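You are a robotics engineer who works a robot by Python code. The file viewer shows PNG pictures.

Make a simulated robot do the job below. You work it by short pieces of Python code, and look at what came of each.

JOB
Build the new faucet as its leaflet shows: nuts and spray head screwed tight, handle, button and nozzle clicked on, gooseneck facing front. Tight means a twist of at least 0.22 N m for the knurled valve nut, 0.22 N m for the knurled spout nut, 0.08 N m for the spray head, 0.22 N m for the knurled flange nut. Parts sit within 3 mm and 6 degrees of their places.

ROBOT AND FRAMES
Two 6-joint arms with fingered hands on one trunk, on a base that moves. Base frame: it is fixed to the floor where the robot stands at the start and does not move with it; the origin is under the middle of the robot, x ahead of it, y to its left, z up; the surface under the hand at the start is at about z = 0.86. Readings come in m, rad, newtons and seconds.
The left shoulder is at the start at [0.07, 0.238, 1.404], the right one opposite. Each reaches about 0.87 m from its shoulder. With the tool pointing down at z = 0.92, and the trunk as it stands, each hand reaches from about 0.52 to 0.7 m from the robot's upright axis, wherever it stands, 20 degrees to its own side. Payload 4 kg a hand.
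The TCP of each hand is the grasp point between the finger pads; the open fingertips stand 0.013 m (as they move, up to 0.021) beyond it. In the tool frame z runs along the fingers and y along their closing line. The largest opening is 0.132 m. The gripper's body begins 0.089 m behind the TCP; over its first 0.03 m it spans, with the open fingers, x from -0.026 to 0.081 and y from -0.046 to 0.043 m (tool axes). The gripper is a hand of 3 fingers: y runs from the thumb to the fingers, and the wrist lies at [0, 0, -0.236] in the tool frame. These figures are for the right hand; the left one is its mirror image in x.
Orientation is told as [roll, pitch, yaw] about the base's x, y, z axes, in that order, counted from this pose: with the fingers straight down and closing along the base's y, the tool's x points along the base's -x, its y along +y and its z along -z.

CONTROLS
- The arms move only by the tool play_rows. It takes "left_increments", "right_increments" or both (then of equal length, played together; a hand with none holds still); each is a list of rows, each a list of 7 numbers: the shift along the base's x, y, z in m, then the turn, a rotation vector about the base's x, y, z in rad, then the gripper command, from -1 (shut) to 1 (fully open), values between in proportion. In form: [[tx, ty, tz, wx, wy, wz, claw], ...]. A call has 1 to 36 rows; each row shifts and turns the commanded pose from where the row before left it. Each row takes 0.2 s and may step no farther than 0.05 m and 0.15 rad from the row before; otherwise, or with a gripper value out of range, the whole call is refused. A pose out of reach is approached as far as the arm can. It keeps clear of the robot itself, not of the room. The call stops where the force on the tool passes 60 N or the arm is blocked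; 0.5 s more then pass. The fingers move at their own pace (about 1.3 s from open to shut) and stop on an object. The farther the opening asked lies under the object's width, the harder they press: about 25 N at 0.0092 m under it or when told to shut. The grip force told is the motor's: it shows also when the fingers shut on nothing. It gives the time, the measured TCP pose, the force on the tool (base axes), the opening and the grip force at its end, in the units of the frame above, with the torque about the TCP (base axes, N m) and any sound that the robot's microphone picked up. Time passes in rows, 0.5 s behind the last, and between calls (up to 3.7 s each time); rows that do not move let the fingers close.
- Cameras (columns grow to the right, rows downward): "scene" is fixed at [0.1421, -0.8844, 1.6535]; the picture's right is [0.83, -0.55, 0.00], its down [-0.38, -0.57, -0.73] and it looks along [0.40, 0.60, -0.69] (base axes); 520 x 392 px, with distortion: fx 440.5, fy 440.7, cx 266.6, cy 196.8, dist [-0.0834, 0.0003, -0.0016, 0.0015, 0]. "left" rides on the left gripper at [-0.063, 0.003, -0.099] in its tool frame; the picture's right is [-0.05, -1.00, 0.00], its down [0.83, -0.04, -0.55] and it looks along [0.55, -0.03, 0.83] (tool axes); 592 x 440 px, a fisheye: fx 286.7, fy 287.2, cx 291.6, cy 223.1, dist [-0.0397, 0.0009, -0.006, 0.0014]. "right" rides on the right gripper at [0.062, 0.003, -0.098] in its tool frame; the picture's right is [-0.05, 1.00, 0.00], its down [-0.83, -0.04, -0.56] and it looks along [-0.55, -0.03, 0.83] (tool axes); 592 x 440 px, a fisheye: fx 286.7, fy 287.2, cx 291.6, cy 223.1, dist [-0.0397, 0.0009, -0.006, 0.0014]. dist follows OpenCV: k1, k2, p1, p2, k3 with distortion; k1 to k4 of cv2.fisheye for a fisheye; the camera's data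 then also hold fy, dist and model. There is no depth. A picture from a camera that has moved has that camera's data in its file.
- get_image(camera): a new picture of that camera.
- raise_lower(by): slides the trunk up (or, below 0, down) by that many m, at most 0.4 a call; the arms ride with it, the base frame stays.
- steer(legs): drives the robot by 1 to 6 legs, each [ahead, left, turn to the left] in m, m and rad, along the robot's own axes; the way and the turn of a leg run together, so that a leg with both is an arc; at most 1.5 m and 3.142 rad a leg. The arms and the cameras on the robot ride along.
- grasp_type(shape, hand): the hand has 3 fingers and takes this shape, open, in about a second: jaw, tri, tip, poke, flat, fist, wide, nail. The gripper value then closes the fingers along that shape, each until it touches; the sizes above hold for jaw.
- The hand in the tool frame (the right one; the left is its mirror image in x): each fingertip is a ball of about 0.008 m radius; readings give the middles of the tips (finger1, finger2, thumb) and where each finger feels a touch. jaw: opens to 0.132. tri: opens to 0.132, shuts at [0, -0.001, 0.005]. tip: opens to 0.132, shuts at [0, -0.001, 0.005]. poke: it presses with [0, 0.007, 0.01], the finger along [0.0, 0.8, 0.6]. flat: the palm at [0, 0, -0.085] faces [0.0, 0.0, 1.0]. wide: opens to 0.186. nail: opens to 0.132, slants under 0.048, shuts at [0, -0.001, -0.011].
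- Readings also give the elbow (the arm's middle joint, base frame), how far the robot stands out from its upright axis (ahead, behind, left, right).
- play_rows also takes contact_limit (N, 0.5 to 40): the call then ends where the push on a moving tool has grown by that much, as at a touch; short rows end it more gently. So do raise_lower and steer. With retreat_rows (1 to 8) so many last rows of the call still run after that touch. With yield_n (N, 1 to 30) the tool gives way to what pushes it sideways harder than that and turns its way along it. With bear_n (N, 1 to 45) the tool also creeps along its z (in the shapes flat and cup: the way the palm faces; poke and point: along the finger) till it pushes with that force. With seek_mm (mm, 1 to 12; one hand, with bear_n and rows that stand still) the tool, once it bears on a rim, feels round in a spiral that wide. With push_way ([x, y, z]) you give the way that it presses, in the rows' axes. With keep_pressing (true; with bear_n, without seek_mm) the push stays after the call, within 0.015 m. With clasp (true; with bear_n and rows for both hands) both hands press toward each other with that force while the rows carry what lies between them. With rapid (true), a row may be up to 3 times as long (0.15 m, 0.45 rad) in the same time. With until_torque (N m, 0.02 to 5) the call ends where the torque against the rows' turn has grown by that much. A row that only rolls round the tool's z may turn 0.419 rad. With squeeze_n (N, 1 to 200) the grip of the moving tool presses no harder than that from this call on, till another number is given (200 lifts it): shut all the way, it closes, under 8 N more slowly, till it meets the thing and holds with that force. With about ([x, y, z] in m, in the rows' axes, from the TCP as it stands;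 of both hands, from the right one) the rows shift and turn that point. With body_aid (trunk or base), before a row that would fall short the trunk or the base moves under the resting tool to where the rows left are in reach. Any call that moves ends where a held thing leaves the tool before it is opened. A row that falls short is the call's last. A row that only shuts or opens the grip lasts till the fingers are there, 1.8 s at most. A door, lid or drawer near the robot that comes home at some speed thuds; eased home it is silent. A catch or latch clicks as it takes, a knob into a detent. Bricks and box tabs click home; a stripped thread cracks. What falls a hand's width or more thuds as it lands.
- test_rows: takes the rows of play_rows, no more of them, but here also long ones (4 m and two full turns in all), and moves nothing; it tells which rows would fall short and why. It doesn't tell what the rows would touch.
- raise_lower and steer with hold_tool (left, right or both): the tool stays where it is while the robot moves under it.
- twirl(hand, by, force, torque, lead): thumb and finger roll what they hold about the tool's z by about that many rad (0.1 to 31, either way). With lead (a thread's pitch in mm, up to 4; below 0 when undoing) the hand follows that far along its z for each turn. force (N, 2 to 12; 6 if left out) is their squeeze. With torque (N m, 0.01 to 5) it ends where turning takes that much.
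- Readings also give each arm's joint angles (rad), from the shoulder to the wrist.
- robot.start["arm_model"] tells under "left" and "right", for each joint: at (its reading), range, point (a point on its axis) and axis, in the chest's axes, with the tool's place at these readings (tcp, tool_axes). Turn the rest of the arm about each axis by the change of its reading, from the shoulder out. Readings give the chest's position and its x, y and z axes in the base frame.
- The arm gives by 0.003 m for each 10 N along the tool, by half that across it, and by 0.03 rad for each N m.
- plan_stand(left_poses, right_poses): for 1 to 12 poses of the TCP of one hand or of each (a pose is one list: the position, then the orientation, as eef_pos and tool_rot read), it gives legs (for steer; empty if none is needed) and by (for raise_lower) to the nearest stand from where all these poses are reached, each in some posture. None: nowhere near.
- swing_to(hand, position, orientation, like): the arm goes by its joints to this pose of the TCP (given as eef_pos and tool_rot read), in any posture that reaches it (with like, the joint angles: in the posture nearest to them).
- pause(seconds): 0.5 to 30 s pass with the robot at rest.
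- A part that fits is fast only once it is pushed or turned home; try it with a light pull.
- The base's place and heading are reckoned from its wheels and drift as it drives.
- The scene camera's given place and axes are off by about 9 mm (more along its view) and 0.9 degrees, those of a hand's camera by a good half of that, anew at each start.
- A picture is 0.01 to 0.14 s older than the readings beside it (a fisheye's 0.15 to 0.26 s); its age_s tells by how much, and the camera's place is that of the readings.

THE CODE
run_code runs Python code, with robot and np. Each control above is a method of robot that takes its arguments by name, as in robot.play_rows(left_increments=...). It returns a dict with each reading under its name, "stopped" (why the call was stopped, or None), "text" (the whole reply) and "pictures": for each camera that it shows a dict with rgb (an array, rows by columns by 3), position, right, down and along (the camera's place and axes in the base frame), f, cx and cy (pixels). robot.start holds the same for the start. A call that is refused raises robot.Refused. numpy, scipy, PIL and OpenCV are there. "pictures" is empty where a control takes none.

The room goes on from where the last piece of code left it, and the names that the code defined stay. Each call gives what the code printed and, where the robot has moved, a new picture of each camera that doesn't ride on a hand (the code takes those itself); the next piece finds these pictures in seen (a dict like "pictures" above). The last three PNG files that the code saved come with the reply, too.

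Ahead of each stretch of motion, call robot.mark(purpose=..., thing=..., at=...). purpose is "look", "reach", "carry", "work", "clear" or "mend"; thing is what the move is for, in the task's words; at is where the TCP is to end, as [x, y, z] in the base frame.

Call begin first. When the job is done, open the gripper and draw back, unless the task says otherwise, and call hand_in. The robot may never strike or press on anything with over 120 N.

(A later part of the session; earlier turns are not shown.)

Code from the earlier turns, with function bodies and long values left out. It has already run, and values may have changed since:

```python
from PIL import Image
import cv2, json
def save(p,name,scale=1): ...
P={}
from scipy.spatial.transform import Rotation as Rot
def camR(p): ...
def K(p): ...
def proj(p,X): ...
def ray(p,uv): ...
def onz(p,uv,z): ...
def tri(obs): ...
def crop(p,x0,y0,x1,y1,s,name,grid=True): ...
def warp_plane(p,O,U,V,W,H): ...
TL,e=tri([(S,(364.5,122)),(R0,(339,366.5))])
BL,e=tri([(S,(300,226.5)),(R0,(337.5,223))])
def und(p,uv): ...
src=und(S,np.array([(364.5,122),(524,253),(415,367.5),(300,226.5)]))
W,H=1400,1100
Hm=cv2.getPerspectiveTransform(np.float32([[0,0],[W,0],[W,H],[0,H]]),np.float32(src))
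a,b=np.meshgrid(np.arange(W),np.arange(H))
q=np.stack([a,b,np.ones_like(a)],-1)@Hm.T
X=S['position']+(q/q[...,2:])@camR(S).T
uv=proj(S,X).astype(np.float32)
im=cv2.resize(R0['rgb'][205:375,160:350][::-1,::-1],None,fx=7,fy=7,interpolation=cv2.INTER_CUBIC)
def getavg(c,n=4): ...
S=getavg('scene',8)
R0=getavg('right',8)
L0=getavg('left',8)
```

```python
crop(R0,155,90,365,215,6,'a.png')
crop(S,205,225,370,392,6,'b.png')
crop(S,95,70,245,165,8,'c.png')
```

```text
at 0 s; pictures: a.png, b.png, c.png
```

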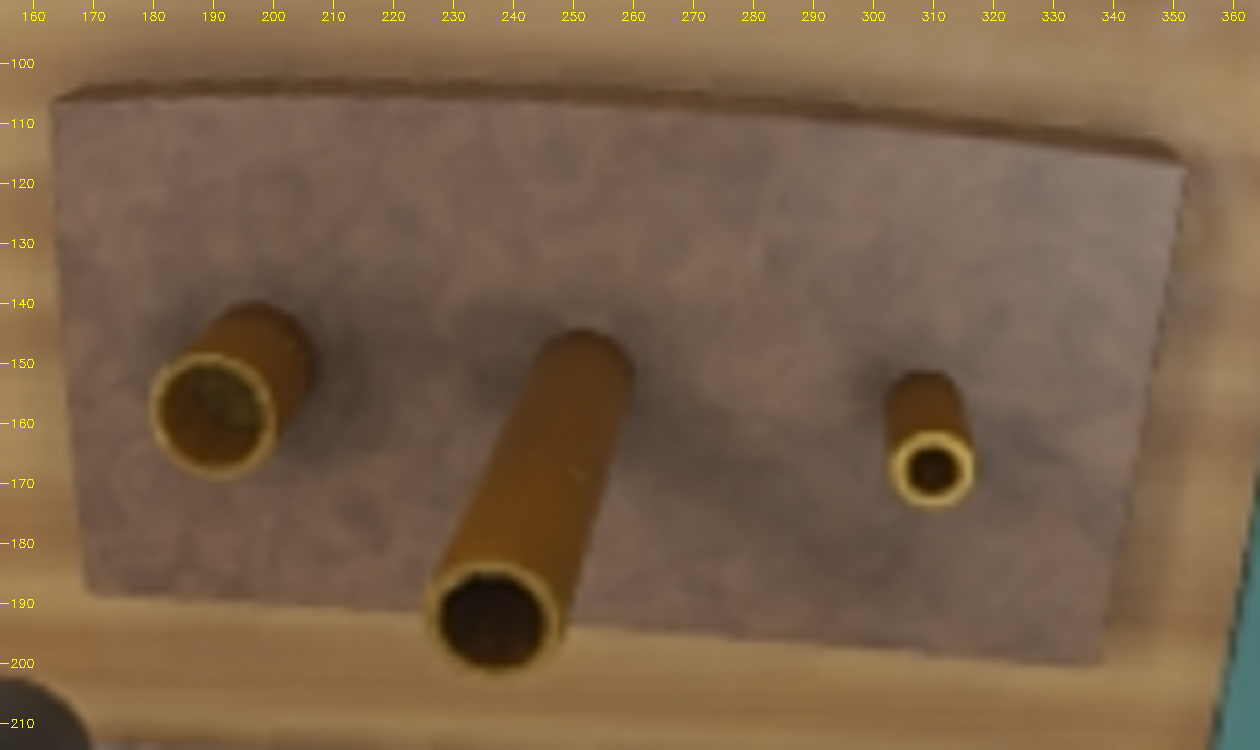

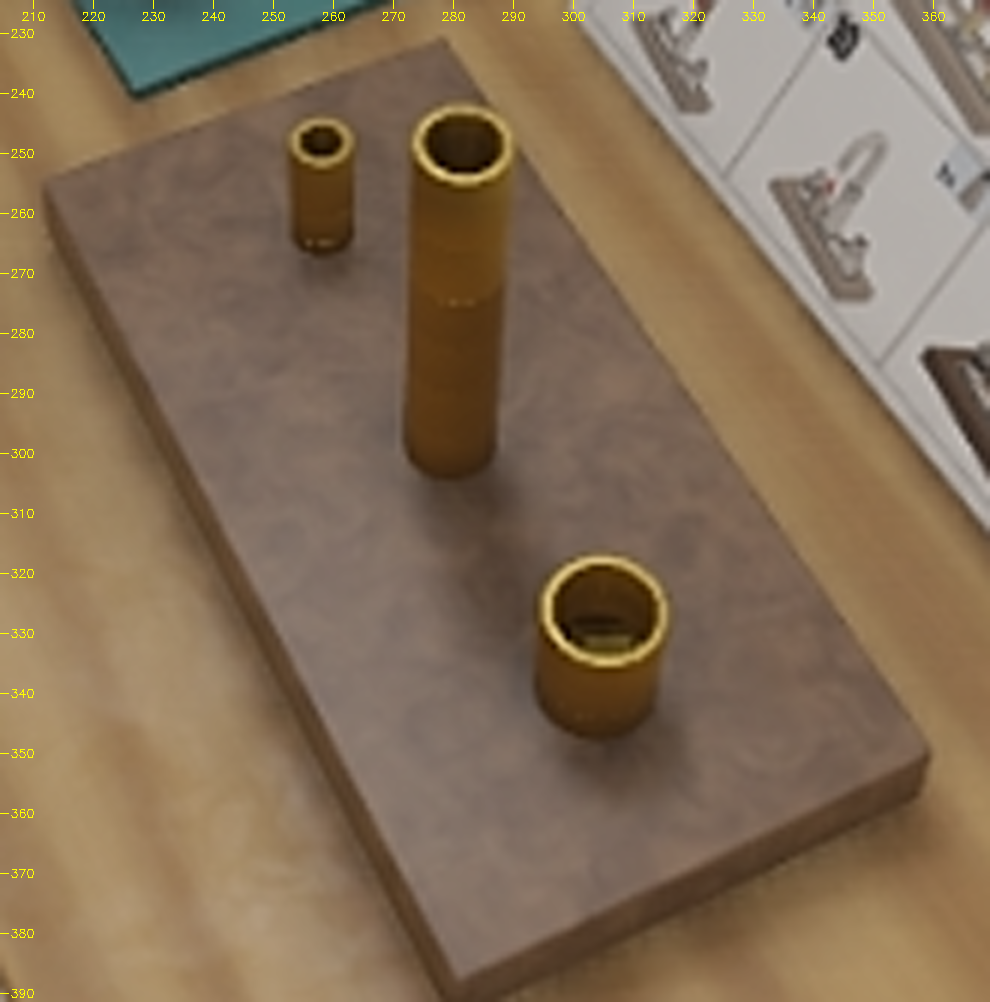

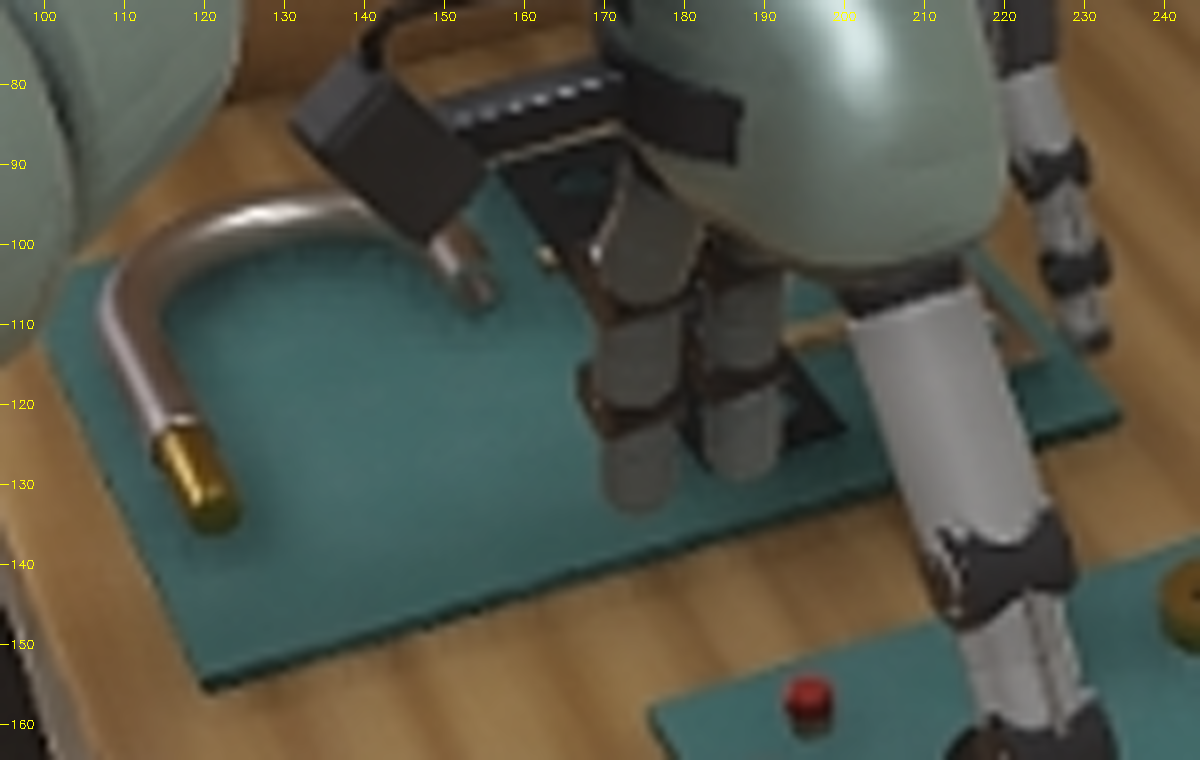

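```python
from scipy.optimize import least_squares
np.set_printoptions(precision=4,suppress=True,linewidth=160)
obs={
'matA':dict(S=(226.8,239.8),R=(368.3,145.6)),
'matB':dict(S=(175.7,158.2),R=(503.8,167),L=(276.5,247)),
'mat2A':dict(S=(120.2,154.6),R=(539,123),L=(201,311)),
'mat2B':dict(S=(234.6,121),L=(204.5,14)),
'button':dict(S=(195.3,156),R=(490.7,186.7),L=(319.5,223.7)),
'cart':dict(S=(247.5,181.3),R=(413.7,213.5),L=(525,234.5)),
'handle':dict(S=(281,178.5),R=(399.7,244),L=(532.3,131.2)),
'handletip':dict(S=(269.5,195),R=(388.3,221.5),L=(534.7,186.5)),
'body':dict(S=(228.2,184.5),R=(416.3,192.5),L=(524.5,298)),
'peg1':dict(S=(259.3,210.3),R=(380,200),L=(525.7,212.5)),
'peg2':dict(S=(300,195.7),R=(368.6,245.6),L=(555.7,133)),
'nozzle':dict(S=(202,170.3),R=(469.5,180.3),L=(393.5,249.3)),
'nozzletip':dict(S=(188.5,166.2),R=(485.5,172.5),L=(345,255.3)),
'spray':dict(S=(264.7,132.5),L=(511,94)),
'vnut':dict(S=(247.3,143.7),L=(373.5,66.5)),
'pL':dict(R=(309.7,167.5),S=(258,248.1),L=(562,288.5)),
'pC':dict(R=(236.3,192.5),S=(281.7,248.6)),
'pR':dict(R=(190,158.5),S=(305,326.2)),
'b1':dict(R=(163,106.3),S=(281,387.5)),
'b2':dict(R=(352,117),S=(211.5,255.3)),
'b3':dict(R=(337.7,200),S=(278.7,230.7),L=(557.7,224)),
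'b4':dict(R=(168.7,188),S=(359.5,349.5)),
'fnut':dict(S=(308.7,176.6),R=(382.3,265),L=(549.5,80)),
'snut':dict(S=(314,188.7),R=(364.2,261.3)),
'dome':dict(S=(305,150),R=(408,284)),
'gk1':dict(S=(200,122.8),R=(518.5,218),L=(165.5,128.5)),
'gk2':dict(R=(525.7,199),L=(167,185)),
'pl1':dict(R=(507,245),L=(165,32.7),S=(224.8,114.5)),
'pl2':dict(R=(515.5,228.7),L=(159.5,94)),
'gtip':dict(S=(154.5,105.8),R=(560,193.5),L=(60,203)),
'gend':dict(S=(121.8,133.5),R=(556.5,142.5)),
}
cams0=dict(S=S,R=R0,L=L0)
def adj(p,x):
    q=dict(p); Rm=Rot.from_rotvec(x[3:]).as_matrix()
    q['position']=p['position']+x[:3]
    for k in ['right','down','along']: q[k]=Rm@p[k]
    return q
names=list(obs)
X0=np.array([tri([(cams0[c],uv) for c,uv in obs[n].items()])[0] for n in names])
def res(v):
    cs={c:adj(cams0[c],v[6*i:6*i+6]) for i,c in enumerate('SRL')}
    X=v[18:].reshape(-1,3); r=[]
    for n,x in zip(names,X):
        for c,uv in obs[n].items(): r+=list((proj(cs[c],x)-uv)/0.4)
    sg=np.r_[[.006]*3,[.009]*3,[.003]*3,[.005]*3,[.003]*3,[.005]*3]
    r+=list(v[:18]/sg)
    z={n:x[2] for n,x in zip(names,X)}
    r+=[(z['matA']-z['matB'])/.0005,(z['matA']-z['mat2A'])/.0005,(z['matA']-z['mat2B'])/.0005,(z['b1']-z['b2'])/.0005,(z['b1']-z['b3'])/.0005,(z['b1']-z['b4'])/.0005]
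    return np.array(r)
o=least_squares(res,np.r_[np.zeros(18),X0.ravel()],loss='soft_l1')
print(o.x[:18].reshape(3,6),o.cost)
W0=dict(zip(names,o.x[18:].reshape(-1,3)))
cs={c:adj(cams0[c],o.x[6*i:6*i+6]) for i,c in enumerate('SRL')}
for n in names: print(n,W0[n],[np.round(proj(cs[c],W0[n])-uv,1) for c,uv in obs[n].items()])
```

```text
[[ 0.0048  0.0029 -0.0017  0.0093 -0.008  -0.012 ]
 [-0.0019 -0.0001  0.0073  0.0016  0.0009  0.    ]
 [ 0.0007 -0.0006 -0.0039  0.001  -0.0032  0.0033]] 17.208369964164973
matA [ 0.4639 -0.2543  0.8693] [array([ 0.3, -0.2]), array([ 0. , -0.3])]
matB [0.5    0.1008 0.8693] [array([-0.2,  0.2]), array([-0.1,  0.3]), array([-0.,  0.])]
mat2A [0.3716 0.2095 0.8694] [array([0.1, 0.3]), array([ 0.4, -0. ]), array([ 0. , -0.1])]
mat2B [0.7438 0.1721 0.8693] [array([-0.1, -0.1]), array([ 0., -0.])]
button [0.5445 0.0582 0.8849] [array([0. , 0.2]), array([ 0.4, -0. ]), array([ 0., -0.])]
cart [ 0.5773 -0.1695  0.936 ] [array([-0.2,  0.1]), array([-0. ,  0.1]), array([ 0., -0.])]
handle [ 0.6836 -0.1675  0.8936] [array([ 0.1, -0.2]), array([-0.1, -0.1]), array([-0.1,  0. ])]
handletip [ 0.6201 -0.2046  0.8946] [array([-0.1, -0. ]), array([ 0.1, -0.3]), array([ 0.2, -0.1])]
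body [ 0.512  -0.1903  0.9725] [array([-0. ,  0.1]), array([-0. ,  0.1]), array([-0.1,  0. ])]
peg1 [ 0.5759 -0.2247  0.8811] [array([ 0.1, -0.1]), array([ 0. , -0.2]), array([ 0.1, -0. ])]
peg2 [ 0.694  -0.2372  0.8792] [array([ 0. , -0.2]), array([-0.1, -0.1]), array([-0.,  0.])]
nozzle [ 0.5243 -0.0232  0.8967] [array([0.2, 0.1]), array([0. , 0.1]), array([-0.1,  0.1])]
nozzletip [0.5072 0.0263 0.8877] [array([ 0.1, -0.4]), array([ 0. , -0.4]), array([ 0., -0.])]
spray [ 0.7093 -0.0528  0.9651] [array([ 0.1, -0. ]), array([-0.,  0.])]
vnut [0.7005 0.0273 0.883 ] [array([-0.1,  0. ]), array([ 0., -0.])]
pL [ 0.4764 -0.3696  0.9415] [array([ 0., -0.]), array([0., 0.]), array([0., 0.])]
pC [ 0.4619 -0.4703  1.0466] [array([0. , 0.1]), array([-0.1,  0.1])]
pR [ 0.4467 -0.5699  0.935 ] [array([-0. , -0.2]), array([ 0.1, -0.1])]
b1 [ 0.3546 -0.6235  0.8905] [array([-0. ,  0.3]), array([-0.3,  0.1])]
b2 [ 0.4036 -0.2915  0.8905] [array([-0. , -0.3]), array([ 0.3, -0.3])]
b3 [ 0.5688 -0.3148  0.8905] [array([-0.2,  0.4]), array([-0.6,  0. ]), array([-0.1, -0. ])]
b4 [ 0.5187 -0.6482  0.8906] [array([ 0.1, -0.2]), array([ 0.2, -0. ])]
fnut [ 0.7545 -0.196   0.8838] [array([-0.2,  0.6]), array([0.1, 0.5]), array([-0.,  0.])]
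snut [ 0.7333 -0.2448  0.8881] [array([-0.1,  0.2]), array([0. , 0.2])]
dome [ 0.79   -0.1317  0.9202] [array([-0.,  0.]), array([0., 0.])]
gk1 [0.6385 0.2066 0.8824] [array([0.2, 0.1]), array([-0.2,  0. ]), array([-0.1,  0.1])]
gk2 [0.5798 0.2128 0.8814] [array([ 0., -0.]), array([ 0., -0.])]
pl1 [0.729  0.2039 0.8823] [array([ 0.4, -0.2]), array([0., 0.]), array([ 0.5, -0.1])]
pl2 [0.6721 0.209  0.8847] [array([-0.,  0.]), array([-0.,  0.])]
gtip [0.5581 0.3815 0.8862] [array([-0.3, -0.1]), array([-0.5,  0.1]), array([-0.,  0.])]
gend [0.4053 0.2712 0.8974] [array([-0.2, -0.1]), array([-0.2,  0.1])]
at 0 s; pictures: none, as the robot has not moved
```

```python
Sc,Rc,Lc=cs['S'],cs['R'],cs['L']
print('edge R',[onz(Rc,uv,0.865) for uv in [(108,60),(200,43),(300,42),(400,54),(500,82)]])
print('edge L',[onz(Lc,uv,0.865) for uv in [(150,320),(300,336),(420,338)]])
print('edge S',[onz(Sc,uv,0.865) for uv in [(205,392),(150,275),(100,150)]])
for z in [0.2,0.25,0.3,0.35]: print('base',z,[onz(Rc,uv,z) for uv in [(340,25),(380,40),(420,44),(436,20)]],[onz(Sc,uv,z) for uv in [(110,323),(133,310),(160,380)]],tri([(Rc,(419.5,31)),(Sc,(110,323.5))]))
print('pump',onz(Sc,(290.5,147),.869),'washerA',onz(Sc,(274,138.5),.875),'washerB',onz(Rc,(357.5,276),.875),'ring',onz(Lc,(391.5,181),.877),'flange',onz(Lc,(449,208),.872))
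AM=robot.start['arm_model']
def fk(arm,q):
    m=AM[arm]; T=np.eye(4); pts=[]
    for i in range(7):
        a=np.array(m['axis'][i]); p=np.array(m['point'][i])
        pts.append(T[:3,:3]@p+T[:3,3])
        if i==2: continue
        Rm=Rot.from_rotvec(a/np.linalg.norm(a)*(q[i]-m['at'][i])).as_matrix()
        A=np.eye(4);A[:3,:3]=Rm;A[:3,3]=p-Rm@p;T=T@A
    return T[:3,:3]@np.array(m['tcp'])+T[:3,3],T[:3,:3]@np.array(m['tool_axes']).T,np.array(pts)
RD=np.diag([-1.,1,-1])
def rpy2R(r): return Rot.from_euler('xyz',r).as_matrix()@RD
def R2rpy(Rm): return Rot.from_matrix(Rm@RD).as_euler('xyz')
for a in ['left','right']: print(fk(a,robot.start[a+'_joint angles'])[:2])
idx=[0,1,3,4,5,6]
def ik(arm,pos,Rm,chest,q0,yaw=0):
    m=AM[arm]; lo=np.array(m['range'])[idx,0]; hi=np.array(m['range'])[idx,1]
    Rz=Rot.from_euler('z',yaw).as_matrix(); pc=Rz.T@(np.array(pos)-chest); Rc_=Rz.T@Rm
    def f(v):
        q=np.zeros(7);q[idx]=v;p,R_,_=fk(arm,q)
        return np.r_[p-pc,0.2*Rot.from_matrix(R_@Rc_.T).as_rotvec()]
    o=least_squares(f,np.clip(np.array(q0)[idx],lo+1e-3,hi-1e-3),bounds=(lo,hi),max_nfev=40)
    q=np.zeros(7);q[idx]=o.x
    return q,np.linalg.norm(o.fun)
print(robot.plan_stand(left_poses=[[0.62,0.34,0.88,0,0,1.47],[0.71,0.33,0.88,0,0,1.47]]))
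print(robot.plan_stand(left_poses=[[0.82,-0.05,0.89,0,0,0],[0.447,-0.57,0.93,0,0,0]]))
print(robot.plan_stand(right_poses=[[0.82,-0.05,0.89,0,0,0],[0.447,-0.57,0.93,0,0,0]]))
```

```text
edge R [array([ 0.2292, -0.7487,  0.865 ]), array([ 0.2496, -0.5469,  0.865 ]), array([ 0.2694, -0.3739,  0.865 ]), array([ 0.2844, -0.1961,  0.865 ]), array([0.3011, 0.0501, 0.865 ])]
edge L [array([0.3199, 0.3142, 0.865 ]), array([0.3171, 0.0603, 0.865 ]), array([ 0.2951, -0.16  ,  0.865 ])]
edge S [array([ 0.2435, -0.5452,  0.865 ]), array([ 0.2692, -0.2452,  0.865 ]), array([0.33  , 0.2746, 0.865 ])]
base 0.2 [array([ 0.1598, -0.1927,  0.2   ]), array([ 0.2152, -0.0298,  0.2   ]), array([0.2098, 0.1517, 0.2   ]), array([0.0785, 0.2347, 0.2   ])] [array([0.1531, 0.1678, 0.2   ]), array([0.2488, 0.1735, 0.2   ]), array([ 0.2172, -0.1398,  0.2   ])] (array([0.1536, 0.1286, 0.2498]), [array([ 0.2, -0.3]), array([0.5, 0.1])])
base 0.25 [array([ 0.1657, -0.2011,  0.25  ]), array([ 0.2187, -0.0452,  0.25  ]), array([0.2135, 0.1286, 0.25  ]), array([0.0878, 0.2081, 0.25  ])] [array([0.1529, 0.1317, 0.25  ]), array([0.2453, 0.1372, 0.25  ]), array([ 0.2148, -0.1653,  0.25  ])] (array([0.1536, 0.1286, 0.2498]), [array([ 0.2, -0.3]), array([0.5, 0.1])])
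base 0.3 [array([ 0.1715, -0.2095,  0.3   ]), array([ 0.2222, -0.0605,  0.3   ]), array([0.2172, 0.1055, 0.3   ]), array([0.0971, 0.1814, 0.3   ])] [array([0.1527, 0.0956, 0.3   ]), array([0.2418, 0.1009, 0.3   ]), array([ 0.2124, -0.1909,  0.3   ])] (array([0.1536, 0.1286, 0.2498]), [array([ 0.2, -0.3]), array([0.5, 0.1])])
base 0.35 [array([ 0.1773, -0.2179,  0.35  ]), array([ 0.2256, -0.0759,  0.35  ]), array([0.2209, 0.0824, 0.35  ]), array([0.1063, 0.1548, 0.35  ])] [array([0.1524, 0.0594, 0.35  ]), array([0.2383, 0.0645, 0.35  ]), array([ 0.21  , -0.2164,  0.35  ])] (array([0.1536, 0.1286, 0.2498]), [array([ 0.2, -0.3]), array([0.5, 0.1])])
pump [ 0.8084 -0.0431  0.869 ] washerA [0.7879 0.0135 0.875 ] washerB [ 0.7922 -0.2529  0.875 ] ring [ 0.5935 -0.0094  0.877 ] flange [ 0.5659 -0.0921  0.872 ]
(array([ 0.6327,  0.0948, -0.3741]), array([[-1.    , -0.001 ,  0.0022],
       [-0.001 ,  1.    , -0.0014],
       [-0.0022, -0.0014, -1.    ]]))
(array([ 0.3536, -0.3907, -0.134 ]), array([[-1.    ,  0.0005,  0.0046],
       [ 0.0005,  1.    , -0.0009],
       [-0.0046, -0.0009, -1.    ]]))
{'stopped': None, 'text': 'legs: [[0.0, 0.15, 0.0], [0.0, 0.0, -0.524]]\nby: -0.2', 'legs': [[0.0, 0.15, 0.0], [0.0, 0.0, -0.524]], 'by': -0.2, 'pictures': {}}
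{'stopped': None, 'text': 'legs: None\nby: None', 'legs': None, 'by': None, 'pictures': {}}
{'stopped': None, 'text': 'legs: None\nby: None', 'legs': None, 'by': None, 'pictures': {}}
at 0 s; pictures: scene
```

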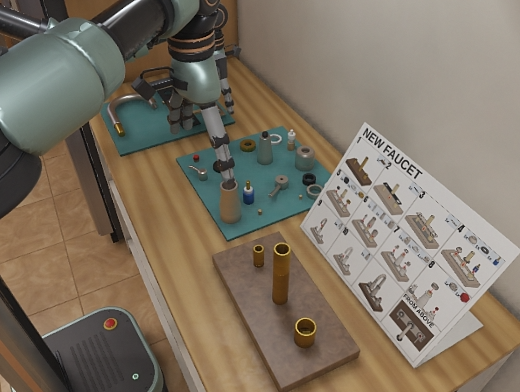

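```python
for a in ['left','right']:
    p,Rm,pts=fk(a,np.zeros(7)); print(p,'\n',Rm,'\n',pts)
    print(fk(a,[0,0,0,1.5708,0,0,0])[2])
crop(S,0,100,260,392,4,'a.png')
im=warp_plane(Rc,np.array([0.4,0.4,0.25]),np.array([0,-.8,0]),np.array([-.6,0,0]),800,600); Image.fromarray(im).save('b.png')
im=warp_plane(Sc,np.array([0.4,0.4,0.25]),np.array([0,-.8,0]),np.array([-.6,0,0]),800,600); Image.fromarray(im).save('c.png')
```

```text
[ 0.0685  0.2384 -0.8721] 
 [[ 0.      1.      0.0024]
 [ 1.      0.     -0.0014]
 [-0.0014  0.0024 -1.    ]] 
 [[ 0.0664  0.1698  0.0004]
 [ 0.0664  0.2396  0.0003]
 [ 0.0667  0.2395 -0.0958]
 [ 0.0972  0.2391 -0.3202]
 [ 0.0675  0.239  -0.4212]
 [ 0.068   0.2387 -0.6357]
 [ 0.0681  0.2387 -0.6907]]
[[ 0.0664  0.1698  0.0004]
 [ 0.0664  0.2396  0.0003]
 [ 0.0667  0.2395 -0.0958]
 [ 0.0972  0.2391 -0.3202]
 [ 0.1982  0.2391 -0.3499]
 [ 0.4126  0.2391 -0.3493]
 [ 0.4676  0.2391 -0.3492]]
[ 0.0687 -0.237  -0.8714] 
 [[ 0.0001  1.      0.0027]
 [ 1.     -0.0001 -0.0014]
 [-0.0014  0.0027 -1.    ]] 
 [[ 0.0664 -0.1659  0.0008]
 [ 0.0664 -0.2357  0.0009]
 [ 0.0666 -0.2359 -0.0953]
 [ 0.0972 -0.2361 -0.3196]
 [ 0.0675 -0.2363 -0.4206]
 [ 0.0681 -0.2366 -0.6351]
 [ 0.0683 -0.2367 -0.6901]]
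[[ 0.0664 -0.1659  0.0008]
 [ 0.0664 -0.2357  0.0009]
 [ 0.0666 -0.2359 -0.0953]
 [ 0.0972 -0.2361 -0.3196]
 [ 0.1982 -0.2362 -0.3492]
 [ 0.4127 -0.2363 -0.3486]
 [ 0.4677 -0.2363 -0.3485]]
at 0 s; pictures: a.png, b.png, c.png
```

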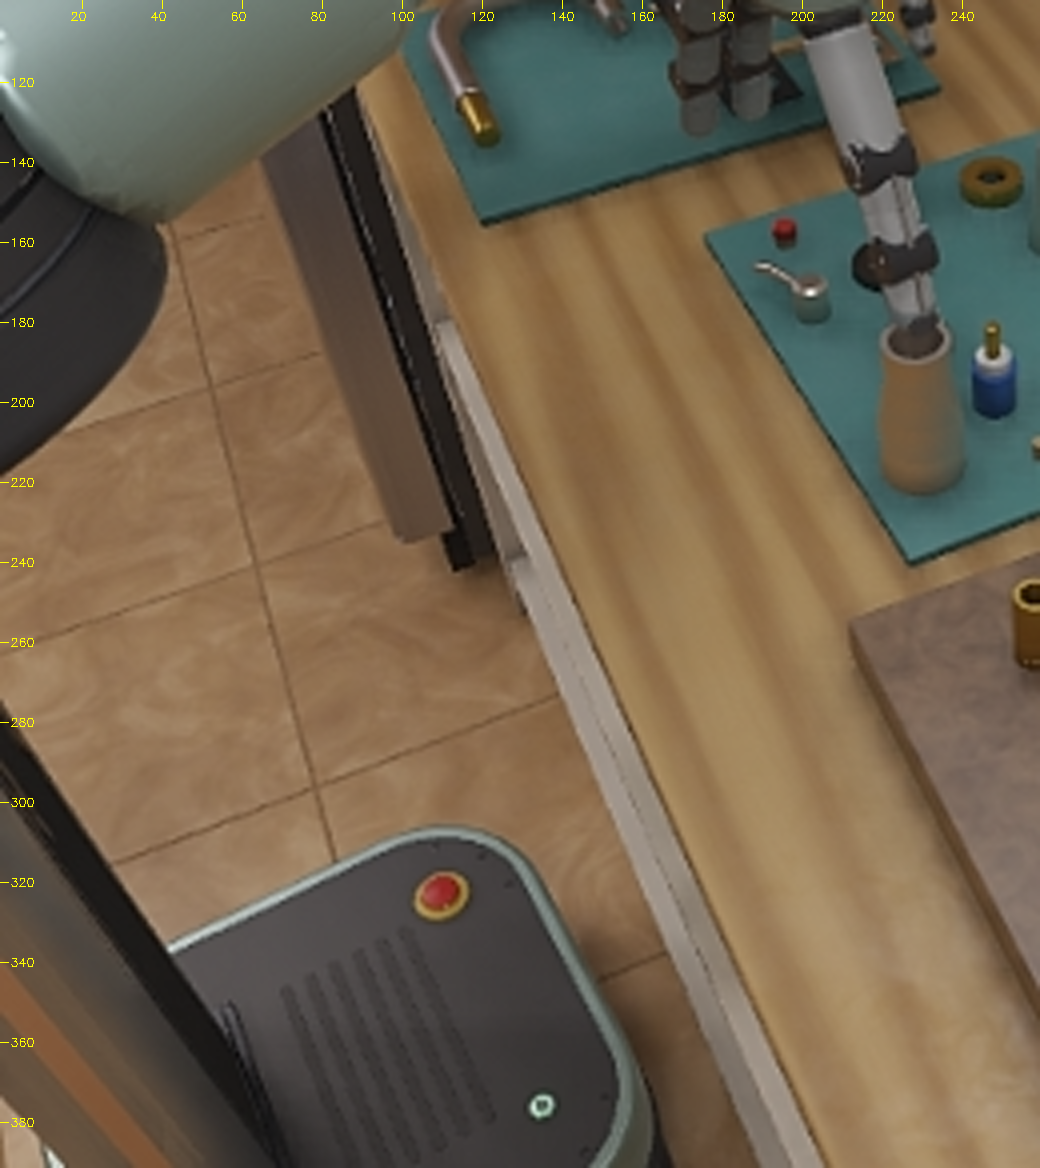

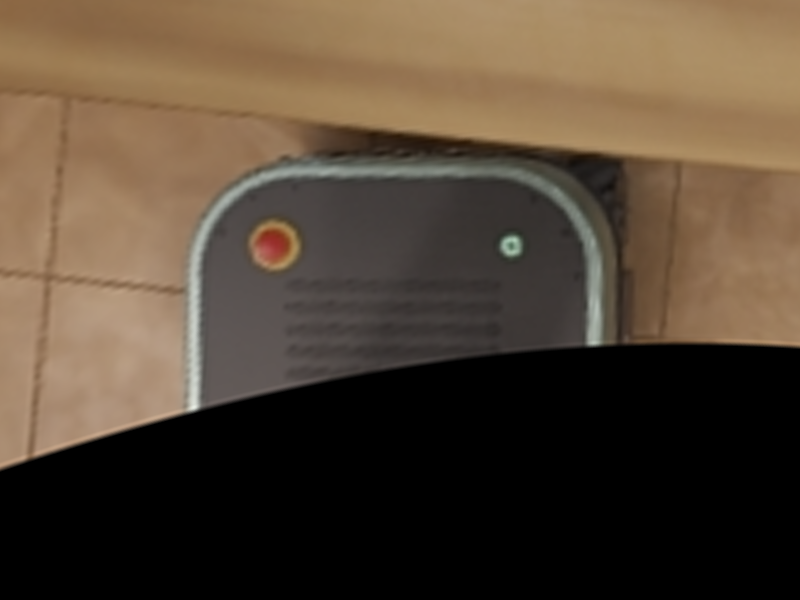

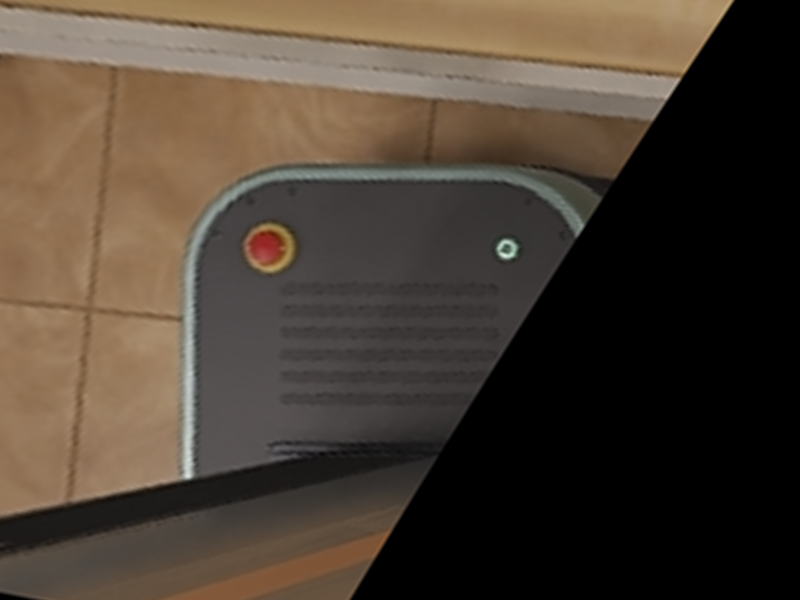

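```python
def aik(W,tz,branch,sgn=1):
    # W: wrist rel. shoulder in chest axes (...,3); tz tool z; returns margins
    W=W*np.array([1,sgn,1]); tz=tz*np.array([1,sgn,1])
    a=np.array([0.031,-0.3205]); b=np.array([-0.029,-0.3155])
    L1=np.hypot(*a);L2=np.hypot(*b); off=np.arctan2(a[0],-a[1])-np.arctan2(b[0],-b[1])
    d=np.linalg.norm(W,axis=-1); c=(d*d-L1**2-L2**2)/(2*L1*L2)
    q4=np.arccos(np.clip(c,-1,1))+off
    wx=a[0]+b[0]*np.cos(q4)-b[1]*np.sin(q4); wz=a[1]+b[0]*np.sin(q4)+b[1]*np.cos(q4)
    s2=W[...,1]/-wz; q2=np.arcsin(np.clip(s2,-1,1))
    if branch: q2=np.pi-q2
    q1=np.arctan2(W[...,2],W[...,0])-np.arctan2(wz*np.cos(q2),wx); q1=(q1+2.2)%(2*np.pi)-2.2
    def rot(vx,vz):
        y=-vz*np.sin(q2); z=vz*np.cos(q2)
        return np.stack([vx*np.cos(q1)-z*np.sin(q1),y,vx*np.sin(q1)+z*np.cos(q1)],-1)
    f=rot(np.sin(q4),-np.cos(q4)); el=rot(a[0]+0*q4,a[1]+0*q4)*np.array([1,sgn,1])
    q6=np.arccos(np.clip((f*tz).sum(-1),-1,1))
    m=np.minimum.reduce([(0.634-d),(1-np.abs(s2))*np.abs(wz),(q2+0.40)*.25,(2.565-q2)*.25,(q1+1.15)*.25,(2.96-q1)*.25,(2.51-q4)*.25,(2.0-q6)*.25])
    return m,np.stack([q1,q2,q4,q6],-1),el
picks=dict(flange=(.566,-.092,.882),ring=(.5935,-.009,.877),cart=(.577,-.17,.9),fnut=(.7545,-.196,.88),wA=(.788,.0135,.876),vnut=(.7,.027,.88),pump=(.808,-.043,.915),body=(.512,-.19,.95),dome=(.79,-.132,.9),nozzle=(.524,-.023,.89),wB=(.792,-.253,.876),handle=(.684,-.1675,.885),snut=(.733,-.245,.88),button=(.5445,.058,.88))
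places=dict(L=(.476,-.37,.905),L2=(.476,-.37,1.02),C=(.462,-.47,.905),C2=(.462,-.47,1.15),R=(.447,-.57,.91),R2=(.447,-.57,1.02))
T=[np.array(v) for v in picks.values()]+[np.array(v)+[0,0,.04] for v in picks.values()]+[np.array(v) for v in places.values()]
T=np.array(T); TN=list(picks)*2+list(places)
CY=-0.1
def uv2xy(u,v): return np.array([u*np.cos(CY)-v*np.sin(CY),u*np.sin(CY)+v*np.cos(CY)])
def marg(xy,yaw,h,T,branch,sgn=1,tz=np.array([0,0,-1.])):
    Rz=Rot.from_euler('z',yaw).as_matrix()
    sh=np.r_[xy,h]+Rz@np.array([0.0752,sgn*0.238,0])
    m,q,el=aik((T-0.236*tz-sh)@Rz,tz@Rz,branch,sgn)
    el=el@Rz.T+sh
    return m,q,el
out=[]
hs=np.arange(1.1,1.49,0.02)
for rel in np.radians(np.arange(-100,1,5)):
    u=0.325-0.025-(0.235*abs(np.cos(rel))+0.228*abs(np.sin(rel)))
    best=[]
    for v in np.arange(-0.7,0.3,0.02):
        for br in (0,1):
            M=np.array([marg(uv2xy(u,v),rel+CY,h,T,br)[0] for h in hs])
            best.append((M.min(1).max(),M.max(0).min(),v,br,hs[M.min(1).argmax()]))
    b1=max(best); b2=max(best,key=lambda t:t[1])
    print(round(np.degrees(rel)),round(u,3),np.round(b1,3),np.round(b2,3))
```

```text
-100 0.035 [-0.129 -0.102  0.28   0.     1.36 ] [-0.129 -0.102  0.28   0.     1.36 ]
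-95 0.052 [-0.106 -0.095  0.24   0.     1.38 ] [-0.118 -0.087  0.26   0.     1.36 ]
-90 0.072 [-0.094 -0.091  0.2    0.     1.4  ] [-0.1   -0.074  0.22   0.     1.38 ]
-85 0.052 [-0.092 -0.073  0.18   0.     1.4  ] [-0.103 -0.065  0.2    0.     1.38 ]
-80 0.035 [-0.082 -0.068  0.14   0.     1.4  ] [-0.092 -0.054  0.16   0.     1.38 ]
-75 0.019 [-0.076 -0.064  0.1    0.     1.42 ] [-0.086 -0.048  0.12   0.     1.4  ]
-70 0.005 [-0.07  -0.055  0.06   0.     1.42 ] [-0.08  -0.044  0.08   0.     1.4  ]
-65 -0.006 [-0.063 -0.048  0.02   0.     1.44 ] [-0.08  -0.034  0.06   0.     1.4  ]
-60 -0.015 [-0.062 -0.05  -0.04   0.     1.44 ] [-0.07  -0.022  0.02   0.     1.4  ]
-55 -0.022 [-0.063 -0.048 -0.1    0.     1.44 ] [-0.067 -0.01  -0.02   0.     1.4  ]
-50 -0.026 [-0.065 -0.014 -0.08   0.     1.4  ] [-0.071 -0.009 -0.06   0.     1.4  ]
-45 -0.027 [-0.066 -0.013 -0.1    0.     1.38 ] [-0.066 -0.013 -0.1    0.     1.38 ]
-40 -0.027 [-0.066 -0.028 -0.1    0.     1.34 ] [-0.07  -0.017 -0.14   0.     1.38 ]
-35 -0.023 [-0.069 -0.031 -0.14   0.     1.34 ] [-0.073 -0.021 -0.18   0.     1.38 ]
-30 -0.018 [-0.074 -0.038 -0.16   0.     1.32 ] [-0.076 -0.024 -0.22   0.     1.38 ]
-25 -0.009 [-0.076 -0.038 -0.2    0.     1.34 ] [-0.079 -0.027 -0.26   0.     1.38 ]
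-20 0.001 [-0.076 -0.055 -0.24   0.     1.34 ] [-0.082 -0.039 -0.3    0.     1.38 ]
-15 0.014 [-0.086 -0.059 -0.34   0.     1.36 ] [-0.094 -0.054 -0.36   0.     1.36 ]
-10 0.029 [-0.103 -0.089 -0.36   0.     1.4  ] [-0.11  -0.071 -0.42   0.     1.36 ]
-5 0.046 [-0.124 -0.112 -0.4    0.     1.42 ] [-0.132 -0.085 -0.46   0.     1.38 ]
0 0.065 [-0.149 -0.117 -0.46   0.     1.42 ] [-0.154 -0.102 -0.5    0.     1.4  ]
at 0 s; pictures: none, as the robot has not moved
```

```python
def xy2uv(x,y): return np.array([x*np.cos(CY)+y*np.sin(CY),-x*np.sin(CY)+y*np.cos(CY)])
far={'wA':30,'wB':30,'pump':25,'dome':25}
hs=np.arange(1.1,1.485,0.02)
def evalstand(u,v,rel,sgn,verbose=False):
    xy=uv2xy(u,v); yaw=rel+CY
    sh=xy+Rot.from_euler('z',yaw).as_matrix()[:2,:2]@np.array([0.0752,sgn*0.238])
    Ts=[];Z=[];N=[]
    for n,p in list(picks.items())+list(places.items()):
        p=np.array(p); d=p[:2]-sh; d/=np.linalg.norm(d); t=np.radians(far.get(n,0))
        tz=np.r_[d*np.sin(t),-np.cos(t)]
        for dz in ([0,0.08] if n in picks else [0]): Ts.append(p+[0,0,dz]);Z.append(tz);N.append(n+('+' if dz else ''))
    Ts=np.array(Ts);Z=np.array(Z)
    M=np.array([marg(xy,yaw,h,Ts,0,sgn,Z)[0] for h in hs])
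    if verbose:
        for i,n in enumerate(N):
            ok=hs[M[:,i]>0.005]; print(n,round(M[:,i].max(),3),(ok.min().round(2),ok.max().round(2)) if len(ok) else None)
    return M.max(0).min(),N[M.max(0).argmin()],M.min(1).max(),hs[M.min(1).argmax()]
for sgn,rels in [(-1,[-10,-5,0,5,10,15,20,30]),(1,[-60,-55,-50,-45,-40,-30,-20])]:
    for r in rels:
        rel=np.radians(r); u=0.30-(0.235*abs(np.cos(rel))+0.228*abs(np.sin(rel)))
        b=max([(evalstand(u-du,v,rel,sgn),round(v,2),round(u-du,3)) for v in np.arange(-0.4,0.3,0.02) for du in (0,.02,.04)])
        print(sgn,r,b)
evalstand(0.065,0.16,0,-1,True)
print([onz(Lc,uv,0.0) for uv in [(150,335),(200,347),(230,345),(260,333)]])
print('fridge',onz(Sc,(101,235),0.1),onz(Sc,(114,242),0.0))
```

```text
-1 -10 ((np.float64(-0.07464394895162774), 'fnut', np.float64(-0.10341185668916208), np.float64(1.3200000000000003)), np.float64(0.12), np.float64(0.029))
-1 -5 ((np.float64(-0.03708529855914322), 'fnut', np.float64(-0.07878066459675259), np.float64(1.3400000000000003)), np.float64(0.16), np.float64(0.046))
-1 0 ((np.float64(-0.002251178374412466), 'button+', np.float64(-0.0540361899436842), np.float64(1.3800000000000003)), np.float64(0.2), np.float64(0.065))
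-1 5 ((np.float64(0.0034499491331149157), 'fnut', np.float64(-0.049573965747841675), np.float64(1.3800000000000003)), np.float64(0.16), np.float64(0.046))
-1 10 ((np.float64(-0.0033330928938744967), 'C2', np.float64(-0.04497414093494523), np.float64(1.3600000000000003)), np.float64(0.2), np.float64(0.029))
-1 15 ((np.float64(-0.01180289916596311), 'fnut', np.float64(-0.04953594241353776), np.float64(1.3400000000000003)), np.float64(0.16), np.float64(-0.006))
-1 20 ((np.float64(-0.020402311079205315), 'C2', np.float64(-0.07021591295804419), np.float64(1.3800000000000003)), np.float64(-0.04), np.float64(-0.019))
-1 30 ((np.float64(-0.024869224762476466), 'L2', np.float64(-0.08110242721686733), np.float64(1.3800000000000003)), np.float64(0.18), np.float64(-0.058))
1 -60 ((np.float64(-0.03538882927233937), 'button+', np.float64(-0.08472683080776888), np.float64(1.4200000000000004)), np.float64(0.02), np.float64(-0.035))
1 -55 ((np.float64(-0.02802080253279826), 'R', np.float64(-0.08245763516496252), np.float64(1.4200000000000004)), np.float64(0.0), np.float64(-0.022))
1 -50 ((np.float64(-0.016383548019419412), 'button+', np.float64(-0.07105091624219895), np.float64(1.4200000000000004)), np.float64(-0.04), np.float64(-0.026))
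1 -45 ((np.float64(-0.006250114111601146), 'R', np.float64(-0.05970391798560109), np.float64(1.4000000000000004)), np.float64(-0.1), np.float64(-0.067))
1 -40 ((np.float64(5.245809163090254e-05), 'R', np.float64(-0.04891250236883471), np.float64(1.4000000000000004)), np.float64(-0.12), np.float64(-0.047))
1 -30 ((np.float64(-0.007441157173458723), 'C2', np.float64(-0.056959394638032235), np.float64(1.4000000000000004)), np.float64(-0.2), np.float64(-0.038))
1 -20 ((np.float64(-0.023289152264856616), 'fnut', np.float64(-0.07431421677462757), np.float64(1.3800000000000003)), np.float64(-0.3), np.float64(-0.039))
flange 0.076 (np.float64(1.32), np.float64(1.48))
flange+ 0.072 (np.float64(1.4), np.float64(1.48))
ring 0.038 (np.float64(1.28), np.float64(1.48))
ring+ 0.027 (np.float64(1.36), np.float64(1.48))
cart 0.089 (np.float64(1.34), np.float64(1.48))
cart+ 0.063 (np.float64(1.42), np.float64(1.48))
fnut 0.003 None
fnut+ 0.003 None
wA 0.034 (np.float64(1.1), np.float64(1.38))
wA+ 0.034 (np.float64(1.1), np.float64(1.46))
vnut 0.021 (np.float64(1.18), np.float64(1.34))
vnut+ 0.021 (np.float64(1.26), np.float64(1.42))
pump 0.051 (np.float64(1.1), np.float64(1.36))
pump+ 0.051 (np.float64(1.1), np.float64(1.44))
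body 0.073 (np.float64(1.4), np.float64(1.48))
body+ 0.014 (np.float64(1.48), np.float64(1.48))
dome 0.074 (np.float64(1.1), np.float64(1.4))
dome+ 0.074 (np.float64(1.1), np.float64(1.48))
nozzle 0.035 (np.float64(1.34), np.float64(1.48))
nozzle+ 0.019 (np.float64(1.42), np.float64(1.48))
wB 0.072 (np.float64(1.1), np.float64(1.36))
wB+ 0.072 (np.float64(1.1), np.float64(1.44))
handle 0.048 (np.float64(1.22), np.float64(1.4))
handle+ 0.048 (np.float64(1.3), np.float64(1.48))
snut 0.013 (np.float64(1.1), np.float64(1.2))
snut+ 0.013 (np.float64(1.14), np.float64(1.28))
button -0.001 None
button+ -0.024 None
L 0.111 (np.float64(1.18), np.float64(1.48))
L2 0.086 (np.float64(1.3), np.float64(1.48))
C 0.086 (np.float64(1.12), np.float64(1.48))
C2 0.036 (np.float64(1.36), np.float64(1.48))
R 0.053 (np.float64(1.14), np.float64(1.4))
R2 0.055 (np.float64(1.24), np.float64(1.48))
[array([-1.1867,  1.1333,  0.    ]), array([-1.2457,  0.7074,  0.    ]), array([-1.1588,  0.4546,  0.    ]), array([-0.9597,  0.2228,  0.    ])]
fridge [0.2862 0.7271 0.1   ] [0.3347 0.7471 0.    ]
at 0 s; pictures: none, as the robot has not moved
```

```python
print('panel',[xy2uv(*onz(Sc,uv,0.865)[:2]) for uv in [(123,82.3),(150,77),(238,57)]])
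print('panel R',[xy2uv(*onz(Rc,uv,0.865)[:2]) for uv in [(552,270),(575,220)]])
print('edge',[xy2uv(*onz(Sc,uv,0.865)[:2]) for uv in [(205.5,391),(160,292),(113,180),(89,122)]])
for z in (0.05,0.1,0.2): print('cab bottom',z,[xy2uv(*onz(Sc,uv,z)[:2]) for uv in [(189.5,391),(167,339),(140,272),(127,241)]])
print('fridge',xy2uv(*onz(Sc,(100,234),0.1)[:2]),xy2uv(*onz(Sc,(112,232),0.1)[:2]))
# top view of left mat from left camera
def topview(p,c,z,size,name,px=1000,yaw=CY,step=0.02):
    U=np.array([np.sin(yaw),-np.cos(yaw),0])*size; V=np.array([-np.cos(yaw),-np.sin(yaw),0])*size
    O=np.r_[c[0],c[1],z]-U/2-V/2
    im=warp_plane(p,O,U,V,px,px)
    n=int(size/2/step)
    for k in range(-n,n+1):
        t=int(px/2+k*step/size*px)
        cv2.line(im,(t,0),(t,10),(255,255,0),1);cv2.putText(im,'%d'%round(-k*step*1000),(t-12,22),0,.4,(255,255,0),1)
        cv2.line(im,(0,t),(10,t),(255,255,0),1);cv2.putText(im,'%d'%round(-k*step*1000),(12,t+4),0,.4,(255,255,0),1)
    cv2.drawMarker(im,(px//2,px//2),(255,0,0),cv2.MARKER_CROSS,10,1)
    if name: Image.fromarray(im).save(name)
    return im
topview(Lc,uv2xy(0.55,0.40),0.882,0.44,'a.png');
for v,r in [(0.18,2),(0.19,3)]:
    rel=np.radians(r); u=0.305-(0.235*abs(np.cos(rel))+0.228*abs(np.sin(rel)))
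    print(v,r,u,evalstand(u,v,rel,-1))
```

```text
panel [array([0.4735, 0.6917]), array([0.5751, 0.6808]), array([0.941 , 0.6708])]
panel R [array([0.8461, 0.7017]), array([0.6102, 0.6785])]
edge [array([ 0.2982, -0.5168]), array([ 0.2972, -0.2712]), array([0.3015, 0.1475]), array([0.3034, 0.4801])]
cab bottom 0.05 [array([ 0.3123, -0.1314]), array([0.3122, 0.1101]), array([0.3171, 0.4893]), array([0.3164, 0.7033])]
cab bottom 0.1 [array([ 0.3099, -0.1542]), array([0.3098, 0.0797]), array([0.3145, 0.4471]), array([0.3138, 0.6544])]
cab bottom 0.2 [array([ 0.305 , -0.1998]), array([0.3049, 0.019 ]), array([0.3093, 0.3627]), array([0.3087, 0.5567])]
fridge [0.2094 0.7608] [0.2648 0.7461]
0.18 2 0.06218607040234228 (np.float64(-0.004234786578267785), 'button+', np.float64(-0.047205946667006504), np.float64(1.3800000000000003))
0.19 3 0.05838946130928396 (np.float64(0.00502812072562786), 'fnut', np.float64(-0.04679036007950188), np.float64(1.3600000000000003))
at 0 s; pictures: a.png
```

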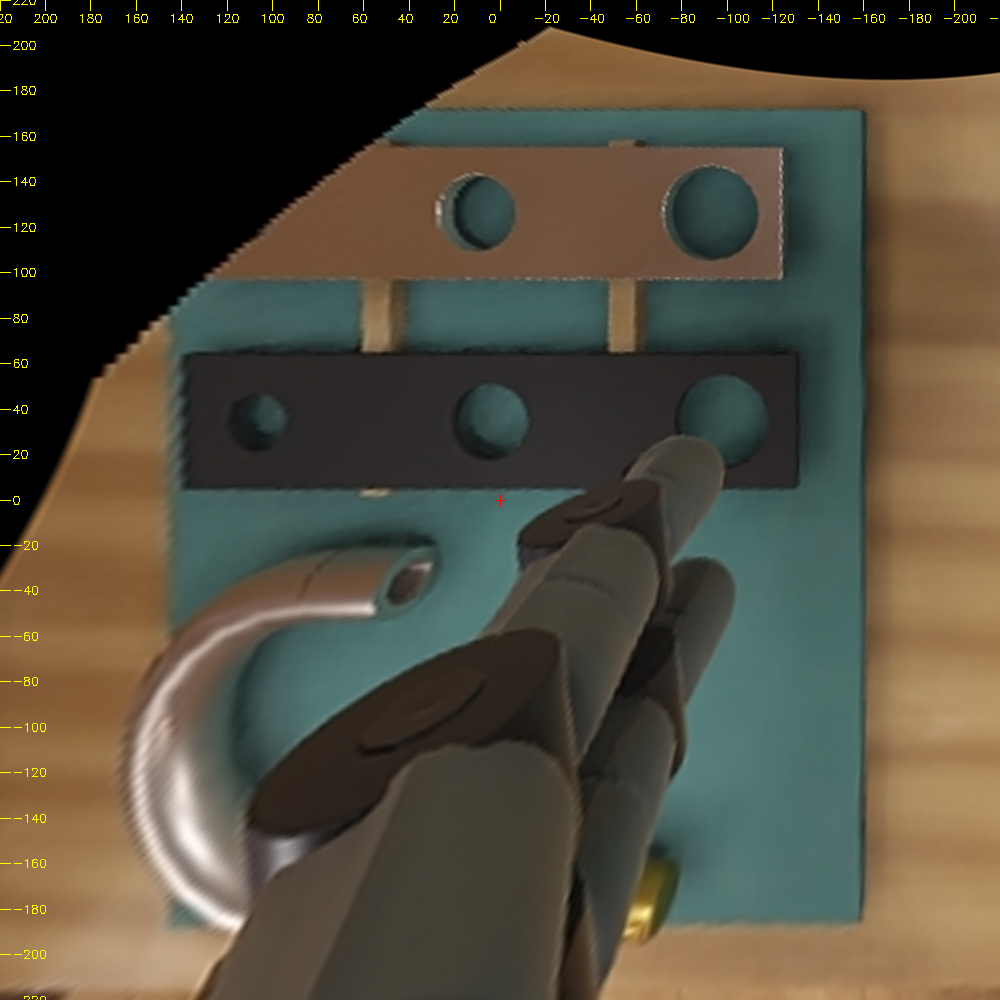

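```python
from scipy.spatial.transform import Slerp
from scipy.ndimage import gaussian_filter1d
st=dict(robot.start)
def upd(r,show='right'):
    global st
    st.update({k:v for k,v in r.items() if k not in('pictures',)})
    for a in ([show] if show in('left','right') else ['left','right'] if show else []):
        print(a[0],'t%.1f'%r['time_s'],'stop:',r['stopped'],'pos',np.array(r[a+'_eef_pos']),'rpy',np.array(r[a+'_tool_rot']),'F',r[a+'_wrist_force'],'M',r[a+'_moment'],'w',r[a+'_width'],'g',r[a+'_grasp_force'],'chest %.3f'%r['chest position'][2])
    for k in r:
        if k not in robot.start and k!='taken': print('  ',k,':',r[k])
    return r
def pose(a='right'): return np.array(st[a+'_eef_pos']),rpy2R(st[a+'_tool_rot'])
GW={'left':0.132,'right':0.132}
def gval(w): return float(np.clip(2*w/0.132-1,-1,1))
def mkrows(a,wps,v=0.04,wv=0.13,rnd=0.02,start=None,n=None):
    p0,R0_=start or pose(a); ps=[p0];Rs=[R0_];ws=[GW[a]]
    for w in wps:
        ps.append(np.array(w[0],float) if w[0] is not None else ps[-1]); Rs.append(w[1] if len(w)>1 and w[1] is not None else Rs[-1]); ws.append(w[2] if len(w)>2 and w[2] is not None else ws[-1])
    ps=np.array(ps); rs=Rot.from_matrix(np.array(Rs))
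    seg=[max(np.linalg.norm(ps[i+1]-ps[i])/v,(rs[i+1]*rs[i].inv()).magnitude()/wv,1e-3) for i in range(len(ps)-1)]
    t=np.r_[0,np.cumsum(seg)]; L=t[-1]
    tt=np.linspace(0,L,400); Pd=np.stack([np.interp(tt,t,ps[:,k]) for k in range(3)],1)
    if len(ps)>2 and rnd>0:
        sg=rnd/v/L*400*0.6; pad=min(399,int(4*sg)+1)
        E=np.r_[2*Pd[0]-Pd[pad:0:-1],Pd,2*Pd[-1]-Pd[-2:-pad-2:-1]]; Pd=gaussian_filter1d(E,sg,axis=0)[pad:-pad]
    N=n or max(1,int(np.ceil(L+1.0)) if L>1 else 1+(L>0.3))
    wt=np.ones(N)
    if N>2: wt[0]=0.55;wt[-1]=0.45
    s=np.cumsum(wt)/wt.sum()*L; s[-1]=L
    sl=Slerp(t,rs); rows=[];pp=p0;rp=rs[0]
    for si in s:
        p=np.array([np.interp(si,tt,Pd[:,k]) for k in range(3)]); r=sl(min(si,L))
        rows.append(list(p-pp)+list((r*rp.inv()).as_rotvec())+[gval(np.interp(si,t,ws))]); pp=p;rp=r
    return [[float(x) for x in r] for r in rows],ws[-1]
def go(wps,a='right',v=0.04,wv=0.13,rnd=0.02,test=False,**kw):
    rows,w=mkrows(a,wps,v,wv,rnd)
    if test:
        print(len(rows),robot.test_rows(**{a+'_increments':rows[:36]})['text']); return
    for i in range(0,len(rows),36):
        r=upd(robot.play_rows(**{a+'_increments':rows[i:i+36]},**kw),a); GW[a]=w
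        if r['stopped']: break
    return r
def Rdown(yaw,tilt=0):
    # tilt>0: the wrist leans to the camera side of the right hand (+x tool)
    return rpy2R([0,0,yaw])@Rot.from_euler('y',-tilt).as_matrix()
ch=np.array(st['chest position'])
for yaw in [0,1.57,-1.57,3.14]:
    for q7 in (-1.5,1.5):
        q,e=ik('right',[0.56,-0.12,1.02],Rdown(yaw),ch,[0.6,-0.2,0,1.2,0.2,-1.8,q7]); 
        if e<1e-3: print(yaw,q,e)
q,e=ik('left',[0.72,0.17,1.20],Rot.from_euler('y',-0.5).as_matrix()@RD,ch,st['left_joint angles']);print(q,e,fk('left',q)[2][3])
go([([0.72,0.17,1.20],Rot.from_euler('y',-0.5).as_matrix()@RD)],'left',test=True)
print(Rdown(0,0.3))
```

```text
0 [ 0.5569 -0.2919  0.      1.3989 -0.266  -1.965  -1.517 ] 2.8873234264198452e-08
0 [ 0.5569 -0.2919  0.      1.3989 -0.266  -1.965  -1.517 ] 1.3197505303973388e-10
-1.57 [ 0.557  -0.2917  0.      1.3987 -0.2658 -1.965   0.053 ] 2.642634509804435e-10
-1.57 [ 0.557  -0.2917  0.      1.3987 -0.2658 -1.965   0.053 ] 1.0307611634099786e-07
3.14 [ 0.5568 -0.2917  0.      1.3991 -0.2658 -1.9651  1.6261] 7.902029687884125e-08
[ 0.9163 -0.1616  0.      1.3094 -0.1506 -1.7313  1.6121] 9.851902425456118e-12 [ 0.3361  0.1878 -0.1678]
7 every row is in reach
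left fingertips at the last pose, as now bent (base frame): [[0.733, 0.245, 1.203], [0.711, 0.245, 1.191], [0.722, 0.096, 1.198]]
[[-0.9553  0.      0.2955]
 [ 0.      1.      0.    ]
 [-0.2955  0.     -0.9553]]
at 0 s; pictures: scene
```

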